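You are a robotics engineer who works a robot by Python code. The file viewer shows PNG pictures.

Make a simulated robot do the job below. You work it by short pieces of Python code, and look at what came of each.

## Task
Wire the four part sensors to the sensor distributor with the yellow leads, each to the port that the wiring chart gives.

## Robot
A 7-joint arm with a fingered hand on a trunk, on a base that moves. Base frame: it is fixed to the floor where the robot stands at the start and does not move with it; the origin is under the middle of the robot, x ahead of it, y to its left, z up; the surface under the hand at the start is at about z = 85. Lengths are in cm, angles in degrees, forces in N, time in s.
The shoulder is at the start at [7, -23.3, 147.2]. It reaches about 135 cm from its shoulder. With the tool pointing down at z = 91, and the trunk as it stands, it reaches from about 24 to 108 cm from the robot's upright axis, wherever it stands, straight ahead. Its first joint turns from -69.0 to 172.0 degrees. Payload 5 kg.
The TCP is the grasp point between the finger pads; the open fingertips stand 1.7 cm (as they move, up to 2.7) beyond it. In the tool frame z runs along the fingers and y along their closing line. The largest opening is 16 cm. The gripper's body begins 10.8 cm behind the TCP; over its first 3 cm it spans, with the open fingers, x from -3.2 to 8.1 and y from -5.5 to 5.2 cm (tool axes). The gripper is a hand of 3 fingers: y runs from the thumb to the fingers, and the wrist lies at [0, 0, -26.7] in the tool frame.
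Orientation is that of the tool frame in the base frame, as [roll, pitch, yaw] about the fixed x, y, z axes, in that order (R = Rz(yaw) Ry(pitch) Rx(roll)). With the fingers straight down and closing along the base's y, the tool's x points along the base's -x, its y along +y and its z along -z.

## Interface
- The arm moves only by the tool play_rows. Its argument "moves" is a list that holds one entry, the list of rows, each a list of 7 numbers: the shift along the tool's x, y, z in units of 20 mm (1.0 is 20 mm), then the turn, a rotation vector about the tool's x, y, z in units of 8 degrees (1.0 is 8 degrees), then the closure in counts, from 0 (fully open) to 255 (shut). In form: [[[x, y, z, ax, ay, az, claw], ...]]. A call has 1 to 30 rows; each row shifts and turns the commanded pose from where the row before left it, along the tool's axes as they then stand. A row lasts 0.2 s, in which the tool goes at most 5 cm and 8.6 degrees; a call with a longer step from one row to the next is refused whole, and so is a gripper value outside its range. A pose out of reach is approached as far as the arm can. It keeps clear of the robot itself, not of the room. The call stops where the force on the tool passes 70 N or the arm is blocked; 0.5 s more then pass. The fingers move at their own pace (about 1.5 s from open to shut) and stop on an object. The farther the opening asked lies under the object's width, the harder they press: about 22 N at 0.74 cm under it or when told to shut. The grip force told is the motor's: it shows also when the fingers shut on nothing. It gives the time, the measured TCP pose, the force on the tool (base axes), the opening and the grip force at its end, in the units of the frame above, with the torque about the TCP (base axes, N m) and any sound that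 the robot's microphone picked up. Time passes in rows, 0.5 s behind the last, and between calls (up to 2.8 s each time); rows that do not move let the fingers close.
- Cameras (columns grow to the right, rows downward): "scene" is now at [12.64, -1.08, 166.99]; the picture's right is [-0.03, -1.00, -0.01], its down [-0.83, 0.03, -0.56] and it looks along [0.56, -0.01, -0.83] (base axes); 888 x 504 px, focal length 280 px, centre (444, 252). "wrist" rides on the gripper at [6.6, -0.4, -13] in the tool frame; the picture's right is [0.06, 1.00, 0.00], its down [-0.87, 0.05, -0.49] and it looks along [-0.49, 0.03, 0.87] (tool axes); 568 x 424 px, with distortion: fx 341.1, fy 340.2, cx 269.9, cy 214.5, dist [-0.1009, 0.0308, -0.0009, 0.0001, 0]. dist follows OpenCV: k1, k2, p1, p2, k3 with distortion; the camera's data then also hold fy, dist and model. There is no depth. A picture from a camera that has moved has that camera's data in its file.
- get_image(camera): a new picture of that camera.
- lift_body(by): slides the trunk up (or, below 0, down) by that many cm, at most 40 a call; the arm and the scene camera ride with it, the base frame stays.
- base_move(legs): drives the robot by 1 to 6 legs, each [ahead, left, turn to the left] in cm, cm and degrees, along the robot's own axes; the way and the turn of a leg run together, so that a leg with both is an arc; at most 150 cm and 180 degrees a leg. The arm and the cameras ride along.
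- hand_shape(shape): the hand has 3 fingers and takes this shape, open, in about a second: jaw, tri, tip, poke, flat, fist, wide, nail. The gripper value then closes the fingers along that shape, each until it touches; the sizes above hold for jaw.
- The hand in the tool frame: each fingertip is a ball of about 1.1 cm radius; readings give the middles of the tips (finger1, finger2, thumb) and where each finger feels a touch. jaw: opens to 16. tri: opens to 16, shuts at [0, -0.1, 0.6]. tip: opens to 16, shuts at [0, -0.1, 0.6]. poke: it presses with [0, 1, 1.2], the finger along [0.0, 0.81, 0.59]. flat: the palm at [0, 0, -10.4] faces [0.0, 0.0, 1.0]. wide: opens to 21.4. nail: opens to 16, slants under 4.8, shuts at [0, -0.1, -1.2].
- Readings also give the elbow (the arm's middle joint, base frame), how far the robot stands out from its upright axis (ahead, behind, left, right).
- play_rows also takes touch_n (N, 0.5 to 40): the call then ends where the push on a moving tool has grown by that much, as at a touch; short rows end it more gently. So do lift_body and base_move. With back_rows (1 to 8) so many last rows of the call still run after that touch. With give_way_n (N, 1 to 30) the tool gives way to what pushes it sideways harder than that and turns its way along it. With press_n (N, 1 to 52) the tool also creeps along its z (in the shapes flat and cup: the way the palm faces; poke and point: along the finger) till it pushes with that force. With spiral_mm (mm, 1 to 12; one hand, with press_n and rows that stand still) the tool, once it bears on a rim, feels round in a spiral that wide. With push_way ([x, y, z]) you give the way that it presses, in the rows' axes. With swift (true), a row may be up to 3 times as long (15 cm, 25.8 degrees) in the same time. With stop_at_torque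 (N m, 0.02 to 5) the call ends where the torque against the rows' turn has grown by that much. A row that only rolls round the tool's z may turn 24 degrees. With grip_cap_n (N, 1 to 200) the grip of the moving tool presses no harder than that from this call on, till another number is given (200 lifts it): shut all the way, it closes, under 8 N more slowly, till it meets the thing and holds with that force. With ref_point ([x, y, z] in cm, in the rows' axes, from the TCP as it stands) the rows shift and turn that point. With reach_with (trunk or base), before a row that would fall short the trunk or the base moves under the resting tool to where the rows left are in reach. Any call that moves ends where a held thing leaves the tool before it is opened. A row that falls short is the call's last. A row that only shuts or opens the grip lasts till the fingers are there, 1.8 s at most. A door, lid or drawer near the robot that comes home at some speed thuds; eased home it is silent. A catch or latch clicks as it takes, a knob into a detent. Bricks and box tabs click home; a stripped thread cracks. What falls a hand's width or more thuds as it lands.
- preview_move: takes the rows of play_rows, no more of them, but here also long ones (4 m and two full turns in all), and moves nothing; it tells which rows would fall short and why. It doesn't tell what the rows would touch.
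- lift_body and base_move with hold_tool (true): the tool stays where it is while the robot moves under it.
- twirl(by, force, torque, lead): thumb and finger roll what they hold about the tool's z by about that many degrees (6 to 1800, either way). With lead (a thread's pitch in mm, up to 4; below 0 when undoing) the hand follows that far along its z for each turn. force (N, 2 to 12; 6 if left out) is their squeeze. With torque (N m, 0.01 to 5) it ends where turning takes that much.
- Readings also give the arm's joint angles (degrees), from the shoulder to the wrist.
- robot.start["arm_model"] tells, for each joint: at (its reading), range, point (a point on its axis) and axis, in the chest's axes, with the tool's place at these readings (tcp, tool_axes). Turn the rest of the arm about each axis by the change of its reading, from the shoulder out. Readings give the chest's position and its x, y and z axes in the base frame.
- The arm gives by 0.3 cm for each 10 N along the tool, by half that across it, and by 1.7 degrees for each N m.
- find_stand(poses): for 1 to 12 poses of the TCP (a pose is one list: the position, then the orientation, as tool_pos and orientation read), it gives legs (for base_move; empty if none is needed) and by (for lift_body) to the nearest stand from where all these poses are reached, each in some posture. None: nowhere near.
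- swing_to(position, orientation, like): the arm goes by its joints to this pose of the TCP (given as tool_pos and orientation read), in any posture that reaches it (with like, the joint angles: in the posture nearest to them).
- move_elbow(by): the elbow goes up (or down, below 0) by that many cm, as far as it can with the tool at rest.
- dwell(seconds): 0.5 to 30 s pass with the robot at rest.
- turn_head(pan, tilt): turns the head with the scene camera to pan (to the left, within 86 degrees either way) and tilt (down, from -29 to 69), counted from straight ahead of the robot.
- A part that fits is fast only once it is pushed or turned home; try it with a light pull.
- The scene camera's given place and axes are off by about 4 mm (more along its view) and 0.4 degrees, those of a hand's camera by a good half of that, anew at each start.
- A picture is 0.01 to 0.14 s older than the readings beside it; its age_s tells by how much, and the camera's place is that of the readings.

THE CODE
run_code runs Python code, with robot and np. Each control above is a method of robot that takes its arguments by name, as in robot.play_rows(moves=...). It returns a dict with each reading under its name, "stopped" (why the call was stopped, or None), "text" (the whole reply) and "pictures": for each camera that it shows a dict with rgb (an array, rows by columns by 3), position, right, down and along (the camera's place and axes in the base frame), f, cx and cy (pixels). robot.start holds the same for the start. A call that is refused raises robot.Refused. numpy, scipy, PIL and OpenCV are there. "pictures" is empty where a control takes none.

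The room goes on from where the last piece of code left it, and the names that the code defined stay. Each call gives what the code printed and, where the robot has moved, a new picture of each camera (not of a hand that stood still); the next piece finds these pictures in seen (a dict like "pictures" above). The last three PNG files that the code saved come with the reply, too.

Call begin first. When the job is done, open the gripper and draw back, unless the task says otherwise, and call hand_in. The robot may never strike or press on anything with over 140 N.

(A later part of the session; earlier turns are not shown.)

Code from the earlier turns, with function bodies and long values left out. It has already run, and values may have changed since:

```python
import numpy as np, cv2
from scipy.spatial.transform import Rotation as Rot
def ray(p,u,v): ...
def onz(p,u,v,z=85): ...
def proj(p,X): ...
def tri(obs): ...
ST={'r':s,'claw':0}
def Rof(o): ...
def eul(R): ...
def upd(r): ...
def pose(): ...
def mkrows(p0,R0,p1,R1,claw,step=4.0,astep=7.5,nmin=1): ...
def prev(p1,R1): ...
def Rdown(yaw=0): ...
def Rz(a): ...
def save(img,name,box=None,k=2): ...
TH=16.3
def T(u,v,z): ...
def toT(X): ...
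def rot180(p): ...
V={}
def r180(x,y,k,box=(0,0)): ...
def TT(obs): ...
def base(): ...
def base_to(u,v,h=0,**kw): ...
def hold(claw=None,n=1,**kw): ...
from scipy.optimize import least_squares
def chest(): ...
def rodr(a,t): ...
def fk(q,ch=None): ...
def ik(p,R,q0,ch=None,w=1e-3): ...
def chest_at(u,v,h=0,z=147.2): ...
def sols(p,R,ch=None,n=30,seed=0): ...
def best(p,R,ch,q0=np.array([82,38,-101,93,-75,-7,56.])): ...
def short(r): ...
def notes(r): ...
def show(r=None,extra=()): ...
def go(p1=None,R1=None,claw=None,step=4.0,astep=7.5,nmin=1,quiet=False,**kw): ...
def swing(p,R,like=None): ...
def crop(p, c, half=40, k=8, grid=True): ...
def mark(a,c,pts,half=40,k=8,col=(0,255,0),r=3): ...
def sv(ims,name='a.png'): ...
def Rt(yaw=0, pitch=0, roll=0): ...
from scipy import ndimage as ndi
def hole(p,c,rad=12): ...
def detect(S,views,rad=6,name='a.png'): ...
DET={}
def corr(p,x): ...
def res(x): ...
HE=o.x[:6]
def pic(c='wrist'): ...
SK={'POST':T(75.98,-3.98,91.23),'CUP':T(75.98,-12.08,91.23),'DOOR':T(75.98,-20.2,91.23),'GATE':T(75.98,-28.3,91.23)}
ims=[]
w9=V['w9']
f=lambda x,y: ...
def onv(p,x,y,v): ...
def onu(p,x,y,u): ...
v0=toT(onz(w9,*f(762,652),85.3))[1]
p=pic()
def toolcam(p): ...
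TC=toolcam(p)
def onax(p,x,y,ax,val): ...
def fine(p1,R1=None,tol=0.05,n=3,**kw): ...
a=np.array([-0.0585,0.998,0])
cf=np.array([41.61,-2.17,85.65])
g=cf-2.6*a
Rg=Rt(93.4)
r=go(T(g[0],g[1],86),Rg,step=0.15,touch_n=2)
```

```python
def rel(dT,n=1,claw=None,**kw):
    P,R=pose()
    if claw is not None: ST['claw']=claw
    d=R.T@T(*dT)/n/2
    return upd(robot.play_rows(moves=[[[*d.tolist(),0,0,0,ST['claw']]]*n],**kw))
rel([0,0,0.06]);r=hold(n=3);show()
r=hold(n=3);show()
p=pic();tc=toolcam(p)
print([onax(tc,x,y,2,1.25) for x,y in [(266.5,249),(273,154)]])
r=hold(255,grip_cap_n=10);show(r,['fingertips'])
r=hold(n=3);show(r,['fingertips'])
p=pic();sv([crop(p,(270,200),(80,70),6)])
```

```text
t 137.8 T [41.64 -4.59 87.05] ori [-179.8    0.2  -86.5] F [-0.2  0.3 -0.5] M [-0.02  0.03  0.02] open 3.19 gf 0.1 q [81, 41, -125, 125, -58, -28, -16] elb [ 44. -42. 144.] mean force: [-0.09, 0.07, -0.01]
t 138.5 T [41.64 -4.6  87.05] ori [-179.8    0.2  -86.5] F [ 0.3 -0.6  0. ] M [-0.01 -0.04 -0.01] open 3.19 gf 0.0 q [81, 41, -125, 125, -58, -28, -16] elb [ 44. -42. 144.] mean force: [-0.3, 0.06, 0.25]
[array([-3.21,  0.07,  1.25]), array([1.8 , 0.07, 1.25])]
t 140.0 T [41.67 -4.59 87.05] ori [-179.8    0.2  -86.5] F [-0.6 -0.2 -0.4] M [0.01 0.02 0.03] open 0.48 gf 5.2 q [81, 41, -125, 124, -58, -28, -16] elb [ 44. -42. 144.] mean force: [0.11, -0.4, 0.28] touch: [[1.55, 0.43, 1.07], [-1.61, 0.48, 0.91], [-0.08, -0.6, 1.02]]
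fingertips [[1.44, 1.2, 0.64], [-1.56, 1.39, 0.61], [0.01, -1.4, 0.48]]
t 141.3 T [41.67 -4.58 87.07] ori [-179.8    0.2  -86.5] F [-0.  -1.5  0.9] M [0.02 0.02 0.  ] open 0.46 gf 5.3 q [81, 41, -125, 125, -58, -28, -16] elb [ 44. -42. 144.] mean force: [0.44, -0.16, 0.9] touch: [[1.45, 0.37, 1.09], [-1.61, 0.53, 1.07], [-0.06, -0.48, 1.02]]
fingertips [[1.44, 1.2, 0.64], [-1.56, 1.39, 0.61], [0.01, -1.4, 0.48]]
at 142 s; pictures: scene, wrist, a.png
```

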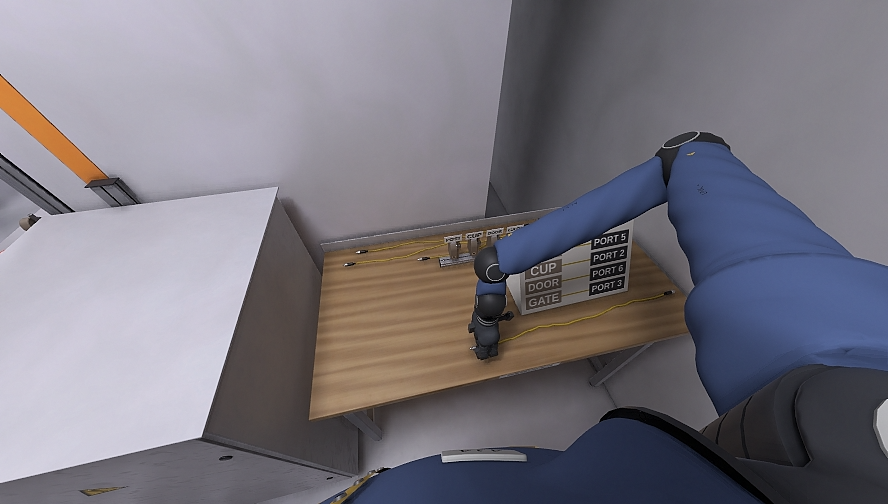

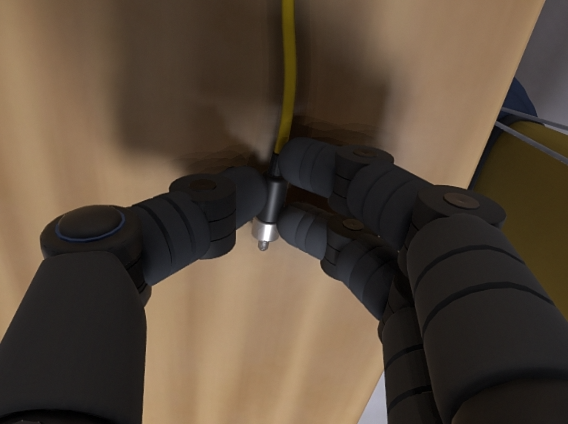

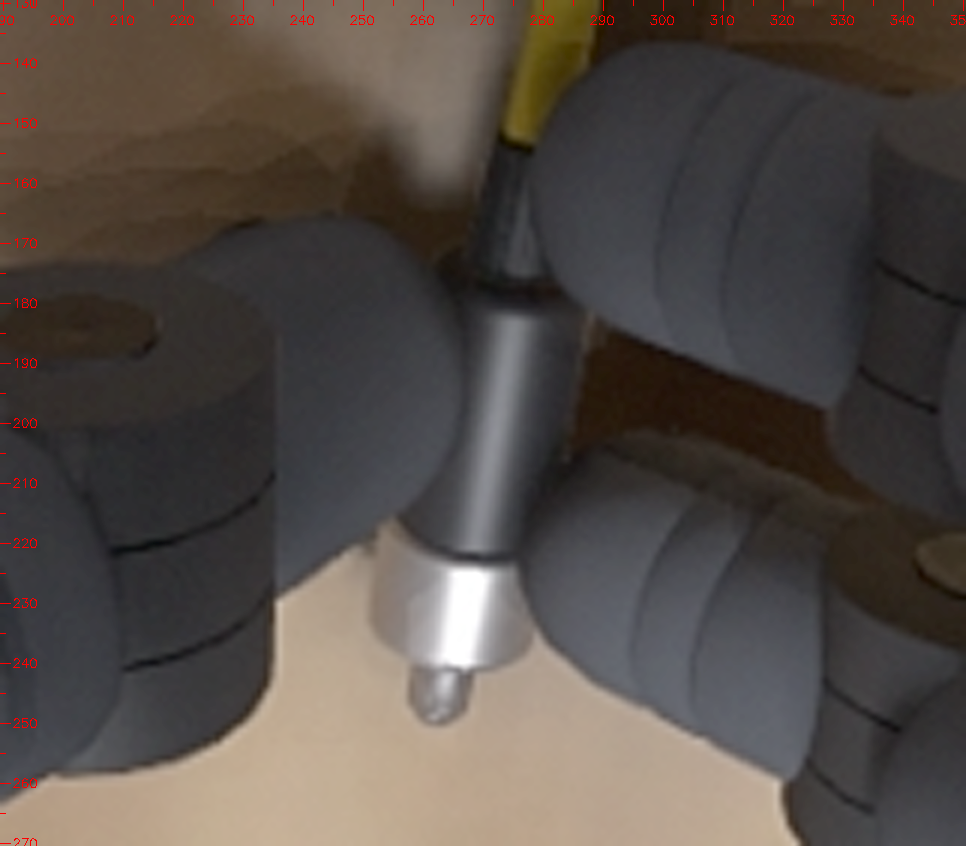

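```python
r=hold(205);rel([0,0,4],2)
r=upd(robot.hand_shape(shape='nail'));ST['claw']=0
r=hold(214);r=hold(n=2);show(r,['fingertips'])
p=pic();sv([crop(p,(270,170),(120,90),5)])
```

```text
t 149.6 T [41.55 -4.81 90.82] ori [-179.8    0.2  -86.5] F [-0.1 -1.2 -0.3] M [ 0.02 -0.01  0.  ] open 2.54 gf 0.1 q [84, 42, -124, 127, -60, -26, -13] elb [ 44. -42. 147.] mean force: [-0.2, -0.25, -0.14]
fingertips [[1.44, 2.36, -1.28], [-1.47, 2.42, -1.18], [0.0, -2.39, -1.31]]
at 150 s; pictures: scene, wrist, a.png
```

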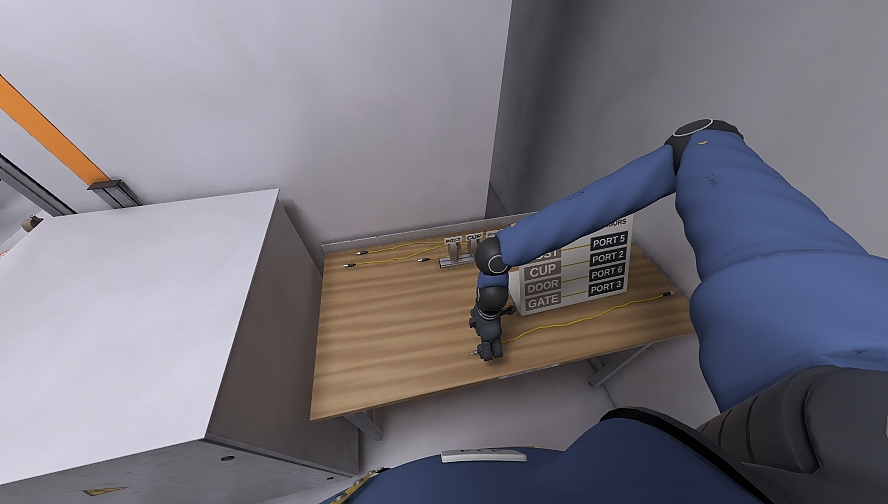

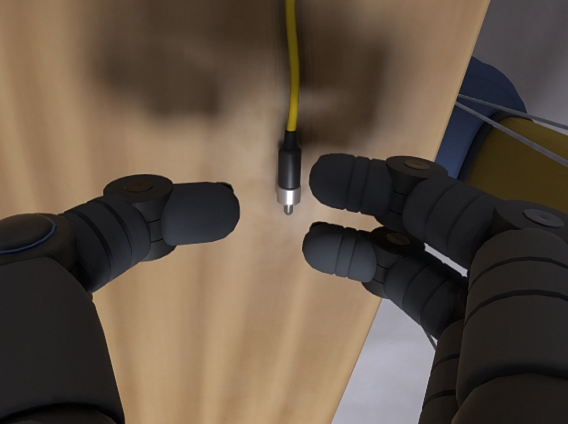

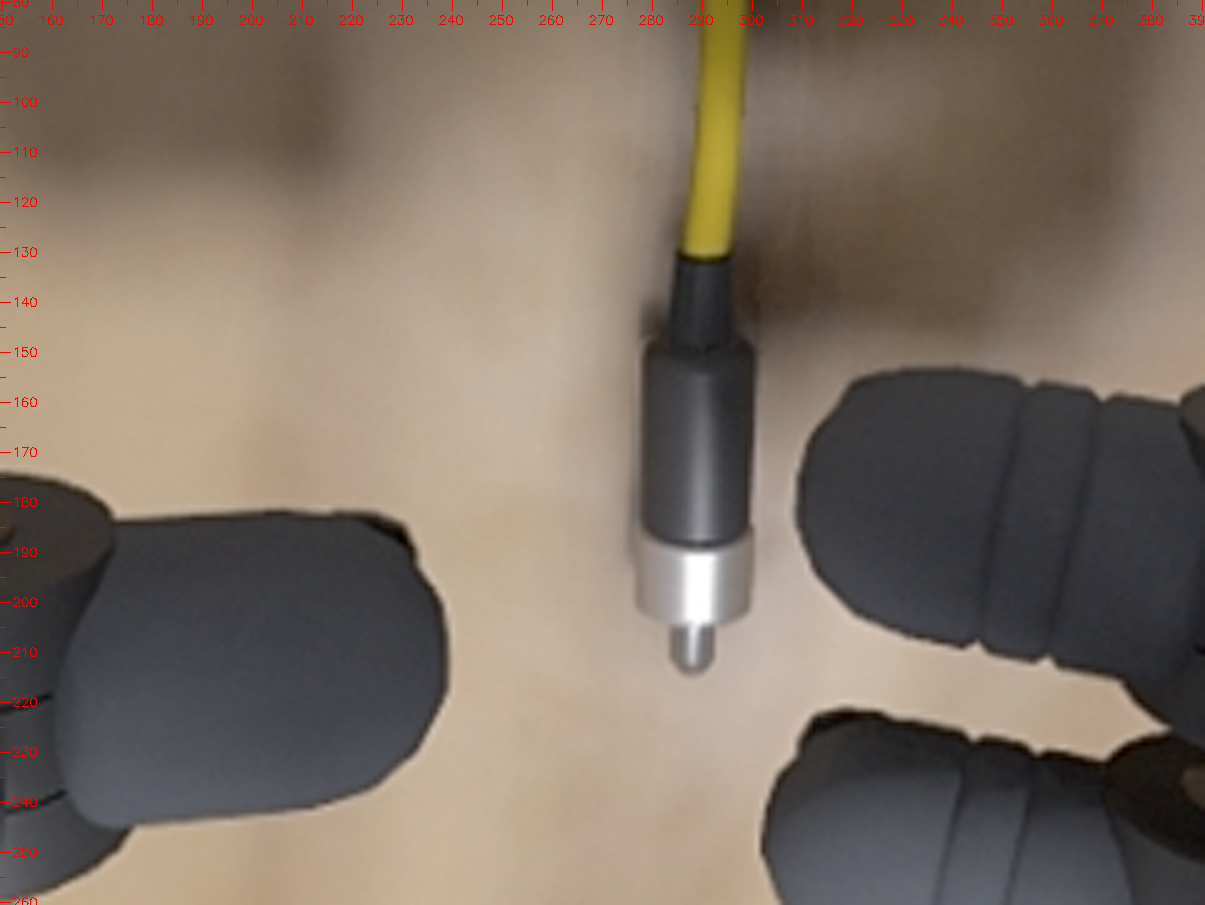

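```python
ZP=85.66
def plug_pts(C,a,O):
    # C collar front centre, a unit axis toward the pin; returns 3D edge points and 3D normals
    P=[];N=[];K=[]
    w=(O-C)-((O-C)@a)*a;d=np.linalg.norm(w);w/=d;n=np.cross(a,w)
    for k,(s0,s1,r0,r1,m) in enumerate([(-0.7,-0.45,.26,.26,2),(0.1,0.85,.70,.70,5),(1.25,3.1,.635,.635,10),(3.55,4.15,.345,.29,4)]):
        for t in np.linspace(0,1,m):
            ss=s0+(s1-s0)*t;r=r0+(r1-r0)*t
            for sg in(1,-1):
                e=(r/d)*w+sg*np.sqrt(1-(r/d)**2)*n
                P.append(C-ss*a+r*e);N.append(e);K.append(k)
    back=(O-C)@a<0
    for k,(ss,r,ths) in enumerate([(0,.70,[-60,-45,-30,30,45,60]),(1.0,.635 if back else .7,[-45,-30,-15,0,15,30,45]),(4.25,.26,[-30,0,30])]):
        for th in np.radians(ths):
            P.append(C-ss*a+r*(np.cos(th)*w+np.sin(th)*n));N.append(a);K.append(4+k)
    B=C+0.74*a;dv=(B-O)/np.linalg.norm(B-O);e1=a-(a@dv)*dv;e1/=np.linalg.norm(e1);e2=np.cross(dv,e1)
    for th in np.radians([-70,-45,-20,0,20,45,70]):
        e=np.cos(th)*e1+np.sin(th)*e2;P.append(B+0.26*e);N.append(e);K.append(7)
    return np.array(P),np.array(N),np.array(K)
def axis_of(yaw,pit): return np.array([np.cos(np.radians(yaw))*np.cos(np.radians(pit)),np.sin(np.radians(yaw))*np.cos(np.radians(pit)),np.sin(np.radians(pit))])
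def edges(p,P,N,rng):
    img=p.setdefault('g',cv2.GaussianBlur((p['rgb'].astype(np.float32)/255)**0.6,(0,0),0.6))
    uv=proj(p,P);nn=proj(p,P+0.02*N)-uv;nn/=np.linalg.norm(nn,axis=1)[:,None]+1e-9
    ts=np.arange(-rng,rng+.01,0.25)
    def samp(off):
        xy=uv[:,None,:]+(ts[None,:,None]+off)*nn[:,None,:]
        return np.stack([ndi.map_coordinates(img[...,c],[xy[...,1],xy[...,0]],order=1,mode='nearest') for c in range(3)],-1)
    G=np.linalg.norm(samp(.6)-samp(-.6),axis=-1)
    j=(G*np.exp(-0.5*(ts/rng)**2)).argmax(1)
    return uv+ts[j][:,None]*nn,nn,G[np.arange(len(j)),j]
def occl(p,P,tips):
    O=p['position'];m=np.zeros(len(P),bool)
    for t in tips:
        D=P-O;L=np.linalg.norm(D,axis=1);D=D/L[:,None];al=D@(t-O)
        m|=(np.linalg.norm((t-O)-al[:,None]*D,axis=1)<1.2)
    return m
def fitplug(p,x0,sig,tips=(),rngs=(4,3,2,1.5)):
    # x = C(3), yaw, pitch in p's frame; sig = prior widths
    x=np.array(x0,float);x0=x.copy();sig=np.array(sig,float)
    for rng in rngs:
        P,N,K=plug_pts(x[:3],axis_of(*x[3:]),p['position'])
        E,nn,G=edges(p,P,N,rng);w=np.clip(G/0.12,0,1)*(~occl(p,P,tips))
        def f(x):
            P,_,_=plug_pts(x[:3],axis_of(*x[3:]),p['position'])
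            return np.r_[w*((proj(p,P)-E)*nn).sum(1)/0.5]
        def ff(x):
            e=f(x);return np.r_[np.sign(e)*np.sqrt(2*np.log1p(e**2/2))*1.0,(x-x0)/sig]
        o=least_squares(ff,x,x_scale=[1,1,1,20,20]);x=o.x
    return x,np.median(np.abs(f(x))[w>.3])*.5,(proj(p,P)[w>0],E[w>.3])
def tableplug(p,tip,boot,name='a.png',half=(60,60),k=6):
    A=onz(p,*tip,ZP);B=onz(p,*boot,ZP);d=(A-B)/np.linalg.norm(A-B)
    x0=[*((A-1.0*d+B+4.25*d)/2),np.degrees(np.arctan2(d[1],d[0])),0]
    tips=[p['pose'][0]+p['pose'][1]@t for t in p['tips']]
    x,e,(uv,E)=fitplug(p,x0,[1,1,.03,20,.5],tips)
    c=proj(p,x[:3]-1.6*axis_of(*x[3:]))[0]
    a=crop(p,c,half,k);mark(a,c,uv,half,k,r=1)
    if name: sv([a],name)
    yaw=(x[3]-TH+180)%360-180
    print('plug collar',toT(x[:3]),'yaw',round(yaw,1),'err',round(e,2),'len',np.linalg.norm(A-B).round(2))
    return toT(x[:3]),yaw
C,yaw=tableplug(p,(288,214),(291,130))
```

```text
plug collar [40.32 -2.2  85.68] yaw 96.9 err 0.11 len 5.23
at 150 s; pictures: a.png
```

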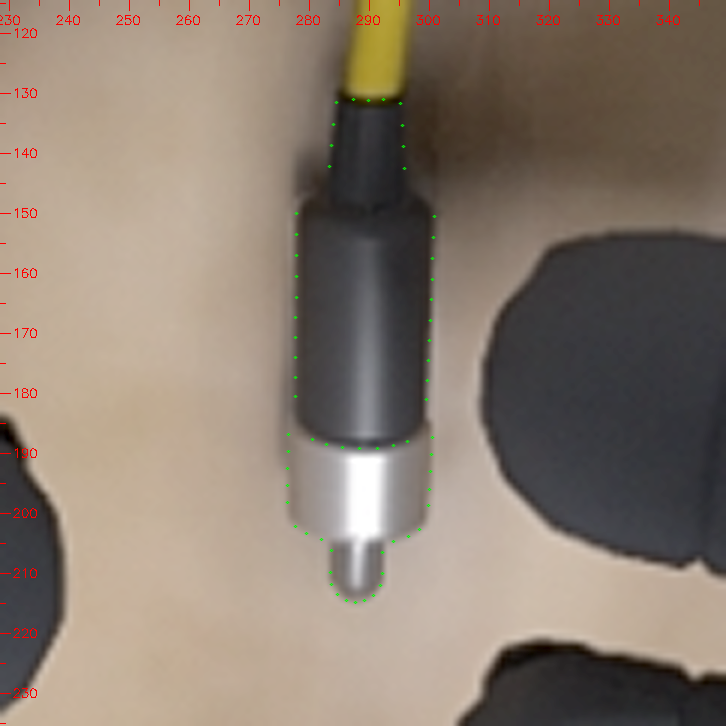

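```python
def fine(p1,R1=None,tol=0.05,n=3,**kw):
    p1=np.array(p1,float)
    for i in range(n):
        r=go(p1,R1,quiet=True,**kw)
        if r['stopped'] or short(r): break
        r=hold(n=3)
        P,R=pose()
        ea=0 if R1 is None else np.degrees(np.linalg.norm(Rot.from_matrix(R.T@R1).as_rotvec()))
        if np.linalg.norm(P-p1)<tol and ea<0.35: break
    return r
def over(C,yaw,sc=2.6,z=86.0):
    g=C-sc*axis_of(yaw,0)
    r=fine(T(g[0],g[1],z),Rt(yaw),step=1.5);show();return g
g=over(C,yaw,2.6,86.0)
r=go(T(g[0],g[1],84.5),None,step=0.1,touch_n=2)
r=hold(n=3,press_n=3);show(r,['fingertips'])
r=hold(255,press_n=3,grip_cap_n=5);show(r,['fingertips'])
r=hold(n=3);show(r,['fingertips'])
p=pic();sv([crop(p,(270,200),(80,70),6)])
```

```text
t 154.2 T [40.68 -4.99 86.06] ori [180.   -0.2 -83.4] F [-0.6 -0.2 -1.2] M [-0.    0.02  0.03] open 2.54 gf 0.1 q [79, 40, -126, 123, -57, -30, -20] elb [ 45. -42. 144.] mean force: [0.37, 0.06, 0.16]
t 157.6 T [40.79 -4.68 84.83] ori [180.   -0.2 -83.4] F [0.1 0.9 0.3] M [-0.01 -0.02 -0.02] open 2.62 gf 0.2 q [78, 40, -126, 122, -56, -30, -21] elb [ 45. -41. 143.] touch: [-, -, [-0.03, -2.47, -0.18]] stopped in row 14: the force on the tool changed by as much as was asked; the commanded pose now lies on the row's line, as far along as the tool got
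t 158.6 T [40.62 -4.64 84.77] ori [180.   -0.2 -83.3] F [ 0.  -1.   5.1] M [-0.01  0.03  0.01] open 2.58 gf 0.1 q [78, 40, -126, 122, -56, -30, -21] elb [ 45. -41. 143.] mean force: [0.57, -0.17, 2.12] touch: [[1.33, 1.87, -0.04], [-1.67, 1.92, -0.22], [-0.03, -2.37, -0.12]]
fingertips [[1.51, 2.3, -1.25], [-1.48, 2.36, -1.15], [0.01, -2.48, -1.26]]
t 159.3 T [40.63 -4.62 84.77] ori [-179.9   -0.2  -83.4] F [0.1 0.2 3.4] M [ 0.   -0.02  0.  ] open 1.36 gf 0.1 q [78, 40, -126, 122, -56, -30, -20] elb [ 45. -41. 143.] touch: [[1.51, 1.52, -0.2], [-1.5, 1.27, -0.46], [0.09, -1.88, -0.22]]
fingertips [[1.51, 1.48, -1.26], [-1.48, 1.6, -1.22], [-0.02, -1.91, -1.26]]
t 160.3 T [40.63 -4.62 84.75] ori [-179.9   -0.2  -83.3] F [0.7 0.1 2.1] M [ 0.01 -0.06  0.02] open 0.67 gf 4.7 q [78, 40, -126, 122, -56, -30, -21] elb [ 44. -41. 142.] mean force: [-0.08, 0.08, 3.18] touch: [[1.44, 0.4, -0.78], [-1.47, 0.64, -0.83], [-0.03, -0.85, -0.84]]
fingertips [[1.52, 1.02, -1.25], [-1.51, 1.29, -1.16], [-0.05, -1.72, -1.37]]
at 161 s; pictures: scene, wrist, a.png
```

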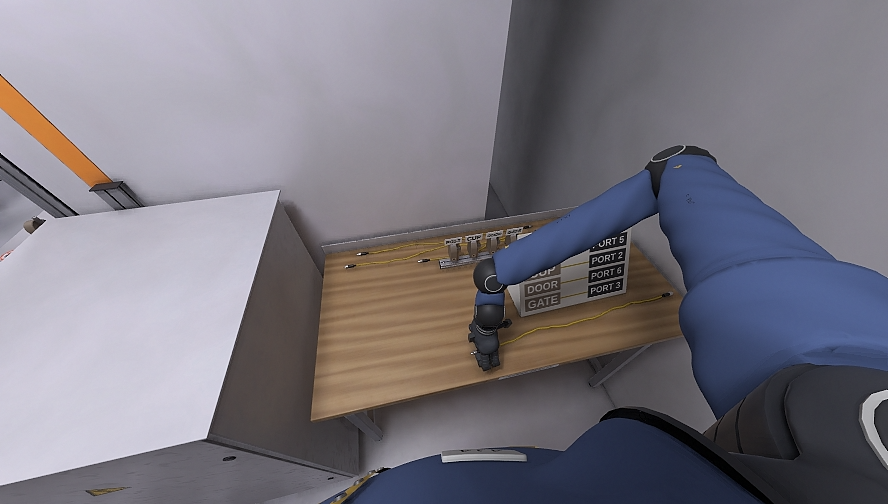

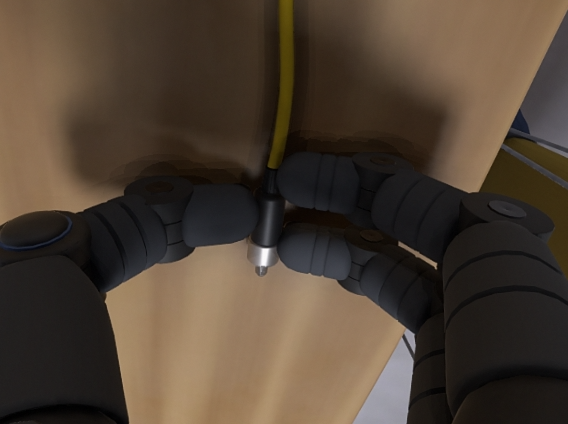

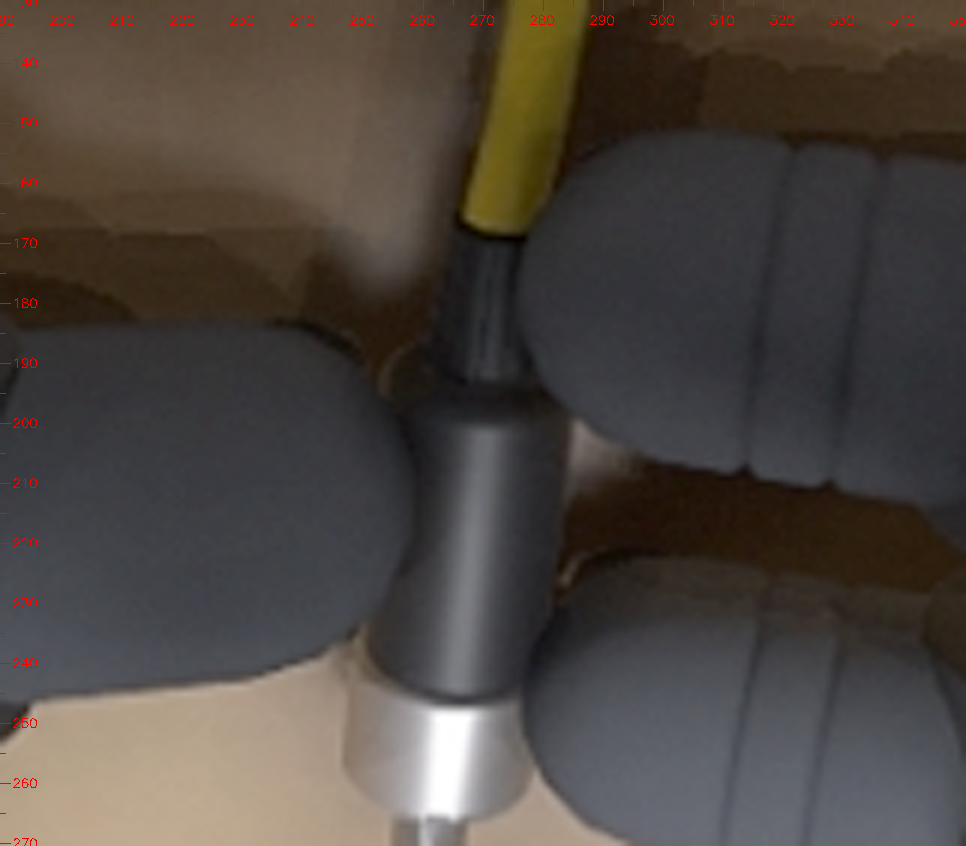

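```python
XH0=np.array([-2.6,-0.15,-0.9,180,0.])
def handplug(p=None,x0=None,name='a.png',sig=(.5,.5,.15,10,6)):
    p=p or pic();tc=toolcam(p);x0=XH0 if x0 is None else x0
    x,e,(uv,E)=fitplug(tc,x0,sig,p['tips'],rngs=(5,4,3,2,1.5))
    c=(268,225);a=crop(p,c,(60,75),6);mark(a,c,uv,(60,75),6,r=1)
    if name: sv([a],name)
    print('in hand',x,'tip',x[:3]+axis_of(*x[3:]),'err',round(e,2));return x
x=handplug(name=None)
r=hold(n=3,grip_cap_n=14);show(r,['fingertips'])
r=rel([0,0,4],5);r=hold(n=2);show(r,['fingertips'])
x=handplug(x0=x)
```

```text
in hand [ -2.29  -0.18  -0.94 183.34   0.46] tip [-3.29 -0.24 -0.93] err 0.24
t 165.8 T [40.6  -4.62 84.75] ori [180.   -0.2 -83.3] F [0.2 0.2 3.2] M [-0.01  0.02  0.02] open 0.55 gf 14.6 q [78, 40, -126, 122, -56, -30, -21] elb [ 44. -41. 142.] mean force: [-0.41, -0.24, 2.76] touch: [[1.49, 0.25, -0.98], [-1.5, 0.58, -0.9], [-0.11, -0.73, -1.05]]
fingertips [[1.52, 1.02, -1.25], [-1.53, 1.21, -1.2], [0.08, -1.67, -1.42]]
t 168.2 T [40.75 -4.7  88.68] ori [180.   -0.2 -83.4] F [ 0.6 -0.1 -0.1] M [-0.02 -0.04  0.01] open 0.47 gf 14.6 q [81, 41, -125, 126, -59, -28, -17] elb [ 45. -42. 145.] mean force: [0.12, -0.19, -0.5] touch: [[1.45, 0.35, -0.84], [-1.57, 0.45, -1.07], [-0.14, -0.67, -0.95]]
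fingertips [[1.52, 1.04, -1.23], [-1.53, 1.21, -1.2], [0.08, -1.67, -1.42]]
in hand [ -2.33  -0.23  -0.98 183.58   0.08] tip [-3.33 -0.29 -0.98] err 0.17
at 169 s; pictures: scene, wrist, a.png
```

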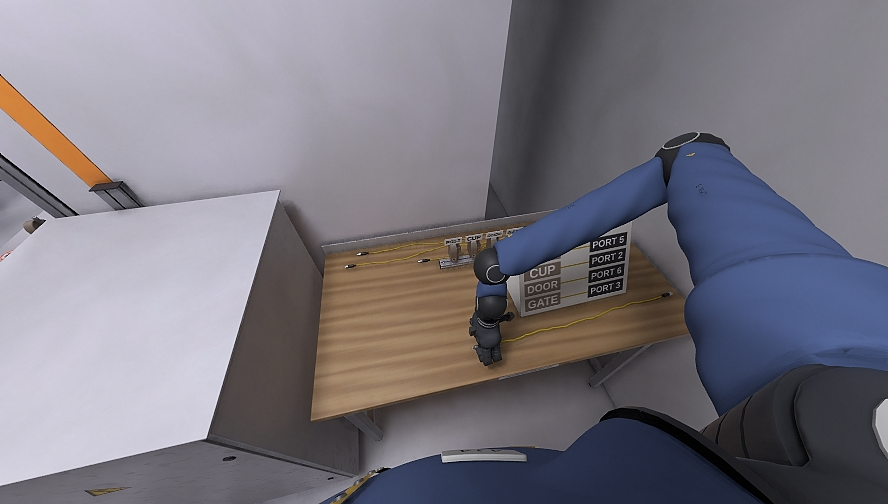

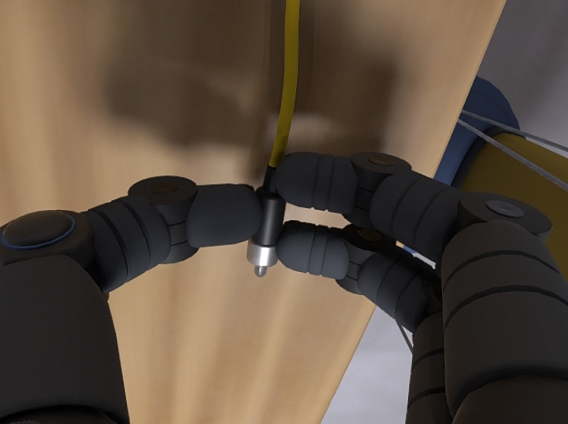

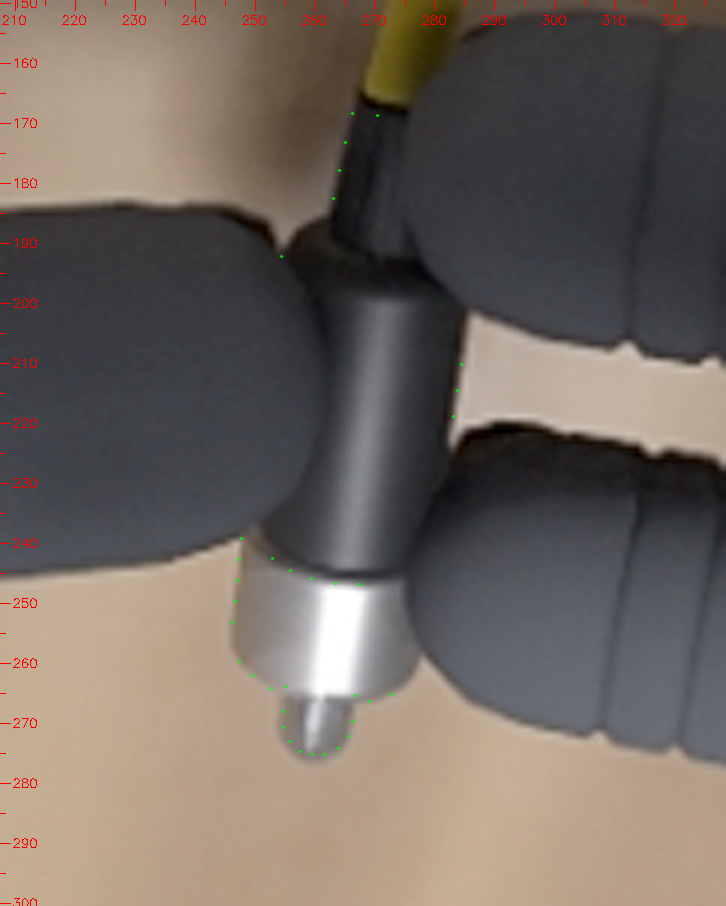

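```python
r=go(T(37,8,92),Rt(95),step=2.5)
r=go(T(36,34,94),Rt(90),step=2.5)
x=handplug(x0=x)
```

```text
t 173.7 T [36.94  8.04 92.03] ori [-180.     0.   -84.8] F [-0.3  0.2  0.8] M [-0.02  0.01  0.02] open 0.42 gf 14.3 q [81, 25, -121, 129, -67, -28, 5] elb [ 52. -28. 144.] touch: [[1.49, 0.15, -0.59], [-1.42, 0.4, -0.97], [-0.1, -0.68, -1.05]]
t 176.7 T [36.   33.85 93.95] ori [179.7   0.1 -90. ] F [ 0.3 -0.2 -0.5] M [0.03 0.   0.02] open 0.42 gf 13.7 q [82, -4, -115, 114, -70, -17, 26] elb [ 56.  -0. 145.] touch: [[1.49, 0.17, -0.62], [-1.52, 0.39, -1.03], [-0.07, -0.64, -1.02]]
in hand [ -2.42  -0.2   -1.08 184.2   -3.3 ] tip [-3.41 -0.27 -1.13] err 0.22
at 177 s; pictures: scene, wrist, a.png
```

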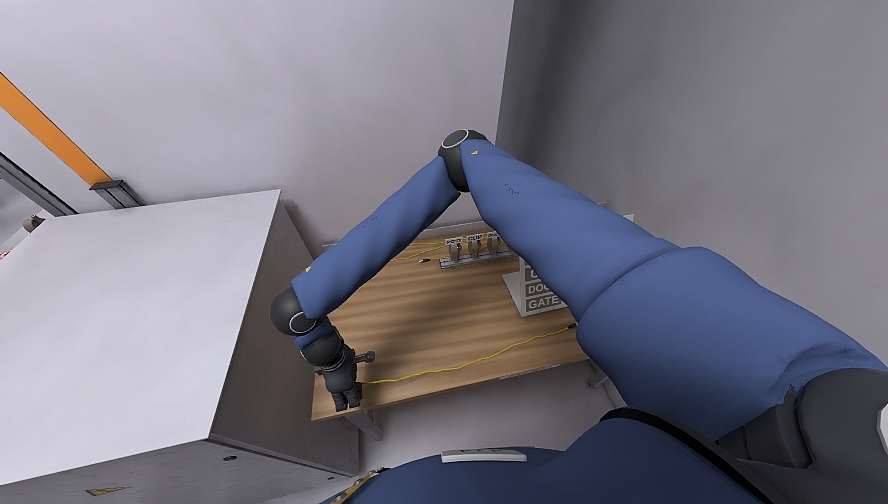

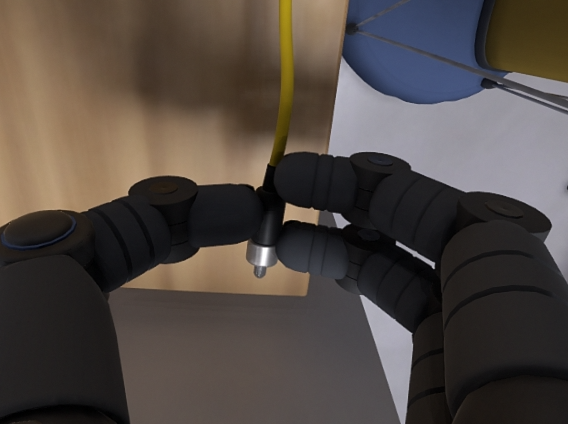

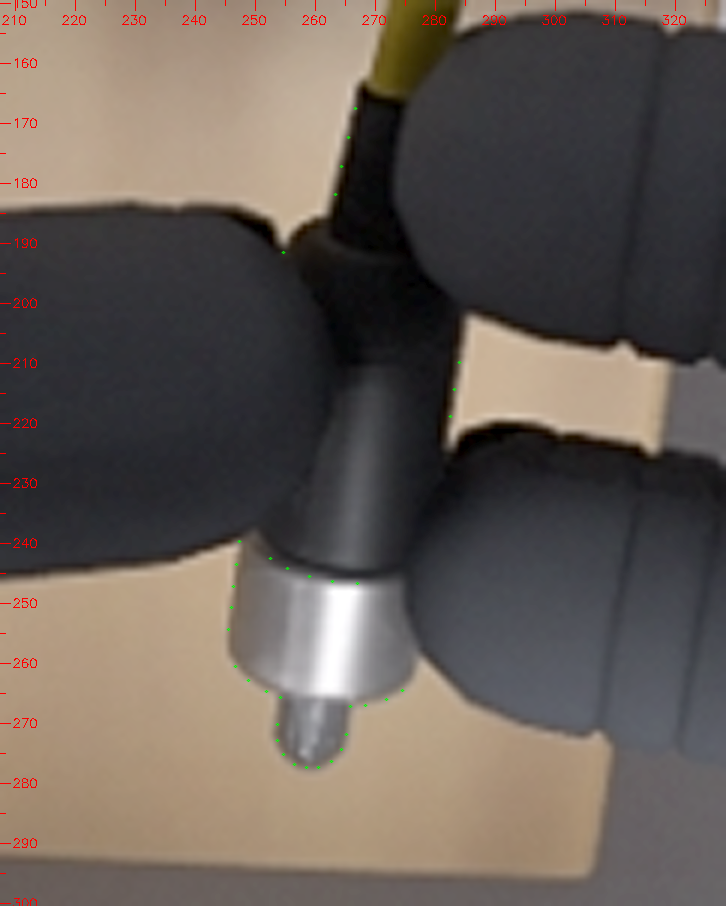

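```python
print(toT(onz(seen['scene'],572,326,ZP)))
r=go(T(42,37,105),Rt(80),step=2.5)
r=go(T(62,20,100),Rt(40),step=2.5)
r=go(T(68,-3,92),Rt(0),step=2.5)
x=handplug(x0=x)
```

```text
[ 42.53 -38.74  85.66]
t 182.2 T [ 41.7   37.38 105.14] ori [179.9  -0.2 -99.8] F [-0.   0.2 -1.1] M [ 0.04 -0.04  0.03] open 0.42 gf 13.5 q [94, -4, -108, 113, -72, -4, 36] elb [ 56.   0. 155.] touch: [[1.39, 0.24, -0.5], [-1.53, 0.48, -1.01], [-0.11, -0.63, -0.93]]
t 184.9 T [62.18 19.6  99.84] ori [-179.9    0.2 -140.2] F [-0.1  0.8 -0.6] M [-0.04  0.    0.  ] open 0.44 gf 13.4 q [90, 15, -112, 101, -68, -4, 45] elb [ 56. -19. 152.] touch: [[1.48, 0.25, -0.52], [-1.46, 0.42, -0.96], [-0.19, -0.66, -1.05]]
t 187.6 T [67.9  -2.96 92.25] ori [ 179.8    0.  -179.9] F [ 0.4 -0.3  0.8] M [-0.05 -0.03 -0.02] open 0.44 gf 14.0 q [85, 34, -114, 97, -64, -8, 62] elb [ 49. -36. 148.] touch: [[1.47, 0.17, -0.57], [-1.49, 0.4, -0.99], [-0.04, -0.67, -0.99]]
in hand [ -2.47  -0.27  -1.22 184.7  -11.55] tip [-3.45 -0.35 -1.42] err 0.22
at 188 s; pictures: scene, wrist, a.png
```

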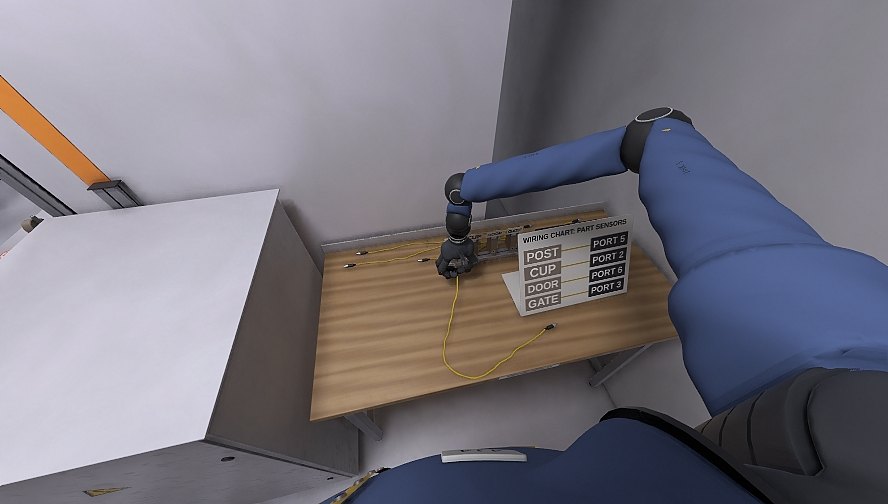

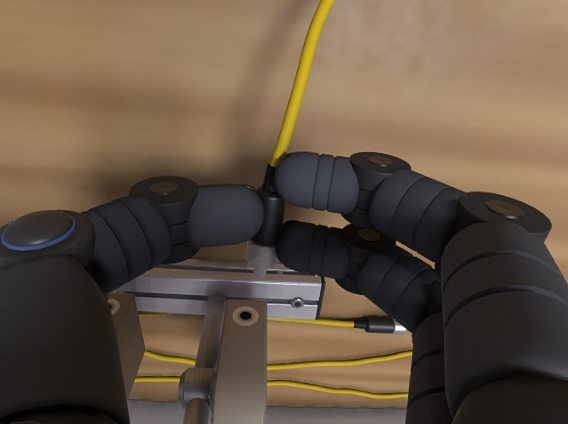

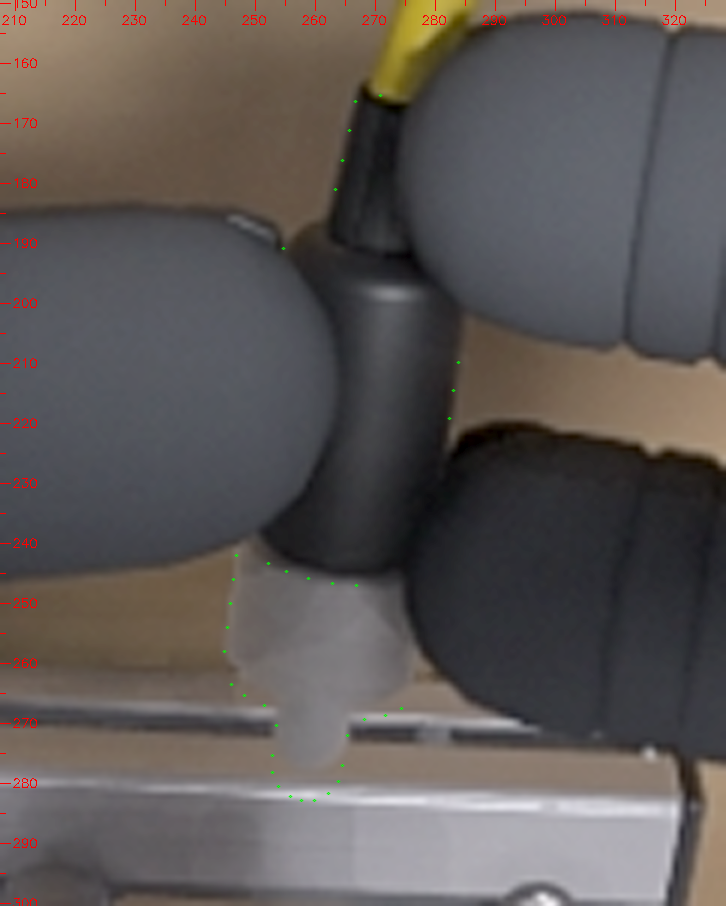

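```python
x=np.array([-2.42,-0.2,-1.08,184.2,-3.3])
U=T(1,0,0)
def ins_pose(H,x,d,roll=0,dyaw=0,dpit=0):
    a=axis_of(*x[3:]);tip=x[:3]+a
    ax=np.cross(a,[-1,0,0]);Q=Rot.from_rotvec(ax/max(np.linalg.norm(ax),1e-9)*np.arccos(np.clip(-a[0],-1,1))).as_matrix()
    R=Rt(dyaw,dpit,roll)@Q
    return H-d*U-R@tip,R
def tipT(x):
    P,R=pose();return toT(P+R@(x[:3]+axis_of(*x[3:])))
def look(H,x,name='a.png',rad=6):
    p=pic();P,R=p['pose'];c=proj(p,H)[0];h=hole(p,c,rad)
    a=crop(p,(262,262),(45,50),8)
    pts,_,_=plug_pts(x[:3],axis_of(*x[3:]),toolcam(p)['position'])
    mark(a,(262,262),proj(toolcam(p),pts),(45,50),8,r=1)
    mark(a,(262,262),proj(p,[H+T(0,rr*np.cos(t),rr*np.sin(t)) for rr in(.275,.75) for t in np.linspace(0,6.283,17)]),(45,50),8,(255,0,0),r=1)
    if h is not None: print('hole seen at',onu(p,*h,toT(H)[0]),'expected',toT(H))
    print('tip',tipT(x))
    if name: sv([a],name)
    return p,a
H=SK['POST']
r=fine(*ins_pose(H,x,1.5),step=1);show();p,a1=look(H,x)
r=fine(*ins_pose(H,x,0.6),step=0.5);show();p,a2=look(H,x);sv([a1,a2])
```

```text
t 192.2 T [70.76 -3.92 90.22] ori [ 179.6   -3.1 -175.9] F [ 0.8 -0.   0.2] M [-0.01 -0.03 -0.02] open 0.44 gf 14.1 q [84, 31, -115, 88, -63, -2, 53] elb [ 50. -34. 147.] mean force: [0.37, 0.13, 0.0] touch: [[1.5, 0.2, -0.48], [-1.47, 0.41, -1.0], [-0.06, -0.73, -0.97]]
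hole seen at [75.98 -4.02 91.27] expected [75.98 -3.98 91.23]
tip [74.25 -3.95 91.17]
t 196.9 T [72.1  -3.92 90.2 ] ori [ 179.9   -3.3 -175.4] F [-0.7  0.3  0.1] M [ 0.01 -0.03  0.  ] open 0.44 gf 14.1 q [84, 30, -115, 86, -64, -1, 51] elb [ 51. -33. 147.] mean force: [-0.32, 0.2, -0.29] touch: [[1.49, 0.2, -0.52], [-1.41, 0.47, -1.01], [-0.07, -0.71, -0.97]]
hole seen at [75.98 -4.07 91.16] expected [75.98 -3.98 91.23]
tip [75.58 -3.92 91.14]
at 197 s; pictures: scene, wrist, a.png
```

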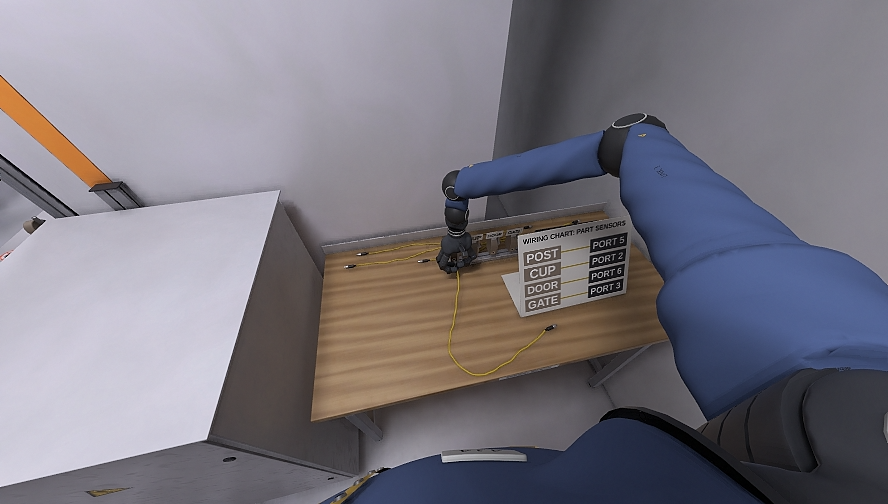

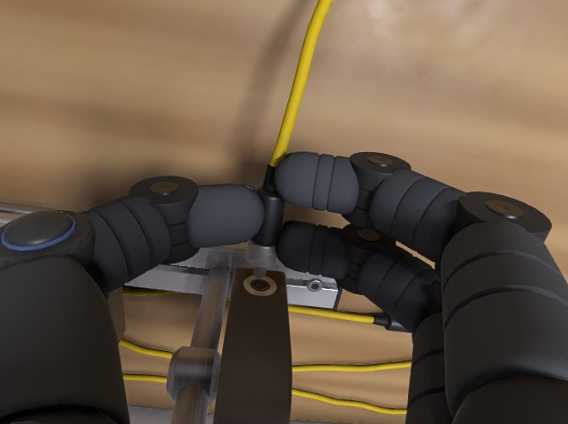

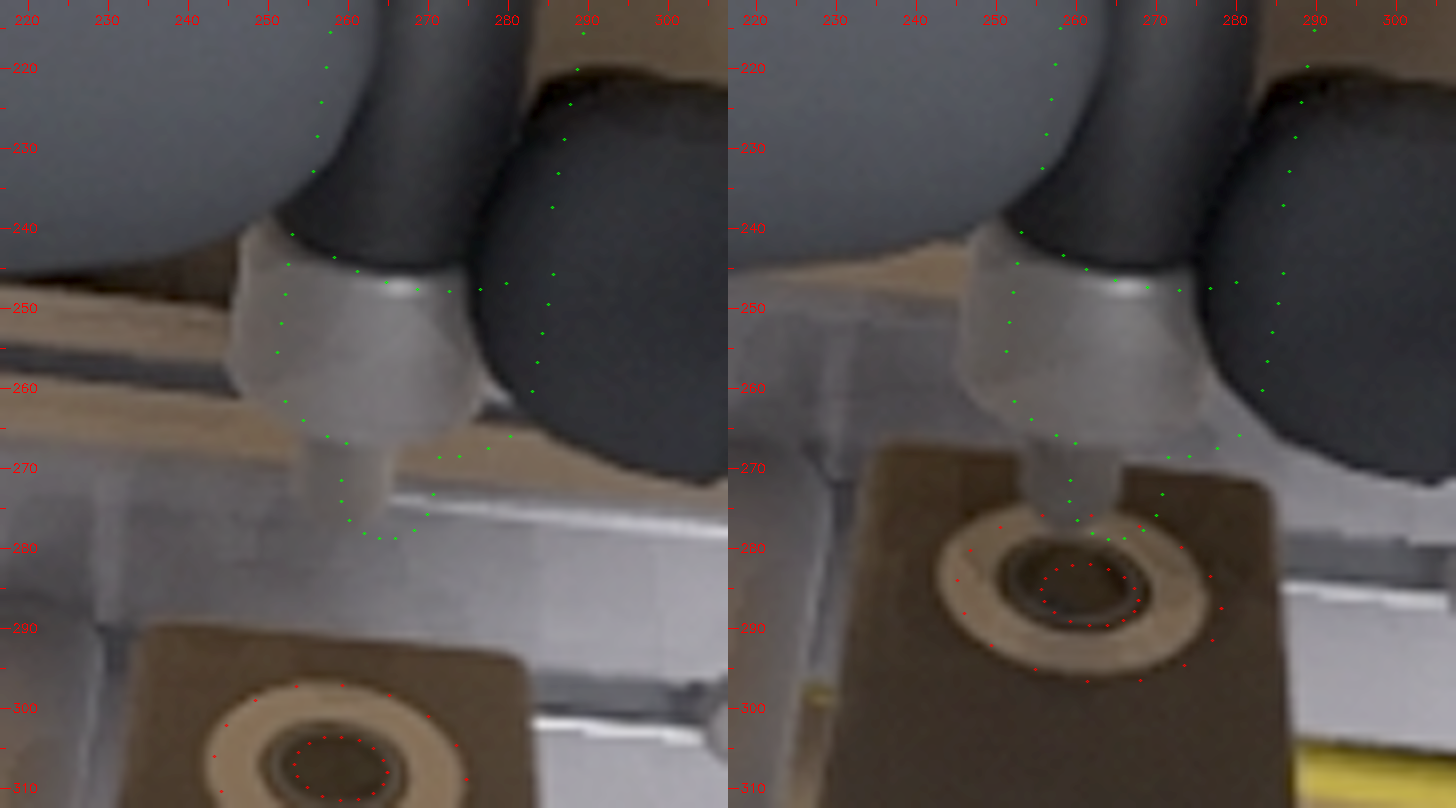

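```python
L=[]
for i in range(5):
    g=robot.get_image(camera='wrist');p=g['pictures']['wrist']
    if i==0: print(g.keys())
    if 'tool_pos' in g:
        P,R=np.array(g['tool_pos']),Rof(g['orientation'])
        print(g['t'],toT(P),R.T@(p['position']-P),R.T@p['along'])
    else: print(toT(p['position']))
    r=hold(n=2);p=r['pictures'].get('wrist');P,R=pose()
    print(' hold',r['t'],toT(P),None if p is None else R.T@(p['position']-P))
```

```text
dict_keys(['stopped', 'text', 'taken', 'pictures'])
[ 66.39  -4.96 103.51]
 hold 197.4 [72.1  -3.92 90.2 ] None
[ 66.39  -4.96 103.52]
 hold 197.9 [72.09 -3.93 90.2 ] None
[ 66.38  -4.97 103.52]
 hold 198.4 [72.09 -3.93 90.2 ] None
[ 66.38  -4.97 103.51]
 hold 198.9 [72.09 -3.93 90.2 ] None
[ 66.38  -4.97 103.51]
 hold 199.4 [72.09 -3.93 90.2 ] None
at 199 s; pictures: scene, wrist
```

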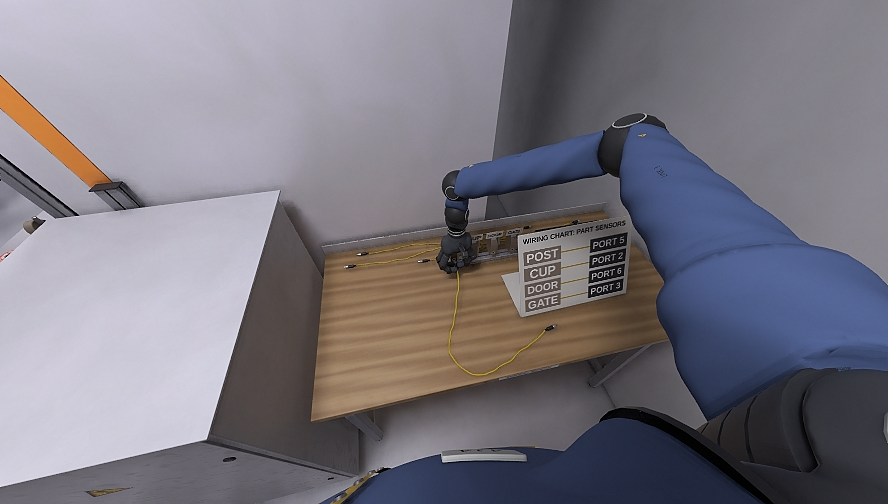

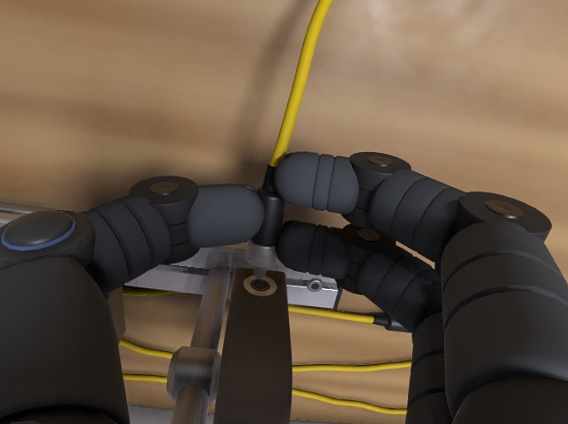

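```python
p=pic();TC=toolcam(p);TCP_=TC['position'].copy();TCR_=np.array([TC['right'],TC['down'],TC['along']]).T;print(TCP_,TCR_)
def pic(c='wrist'):
    r=robot.get_image(camera=c);p=dict(r['pictures'][c]);ps=pose()
    if c=='wrist':
        p=corr(p,HE);R=np.array([p['right'],p['down'],p['along']]).T@TCR_.T;ps=(p['position']-R@TCP_,R)
    p['pose']=ps;p['tips']=np.array(ST['r']['fingertips']);return p
def handplug(p=None,x0=None,name='a.png',sig=(.5,.5,.12,10,5),rngs=(5,4,3,2,1.5)):
    p=p or pic();tc=toolcam(p);x0=XH0 if x0 is None else x0
    x,e,(uv,E)=fitplug(tc,x0,sig,p['tips'],rngs=rngs)
    c=(268,225);a=crop(p,c,(50,72),6);mark(a,c,uv,(50,72),6,r=1)
    if name: sv([a],name)
    print('in hand',x,'tip',x[:3]+axis_of(*x[3:]),'err',round(e,2));return x
x=handplug(x0=np.array([-2.38,-0.42,-1.08,184.2,-4]),rngs=(2,2,1.5,1.5))
p,_=look(H,x,'b.png')
```

```text
[  6.55  -0.62 -12.97] [[ 0.06 -0.87 -0.49]
 [ 1.    0.05  0.03]
 [-0.   -0.49  0.87]]
in hand [ -2.47  -0.44  -1.05 184.14  -7.16] tip [-3.46 -0.51 -1.17] err 0.15
hole seen at [75.98 -4.08 91.17] expected [75.98 -3.98 91.23]
tip [75.64 -4.16 91.17]
at 199 s; pictures: a.png, b.png
```

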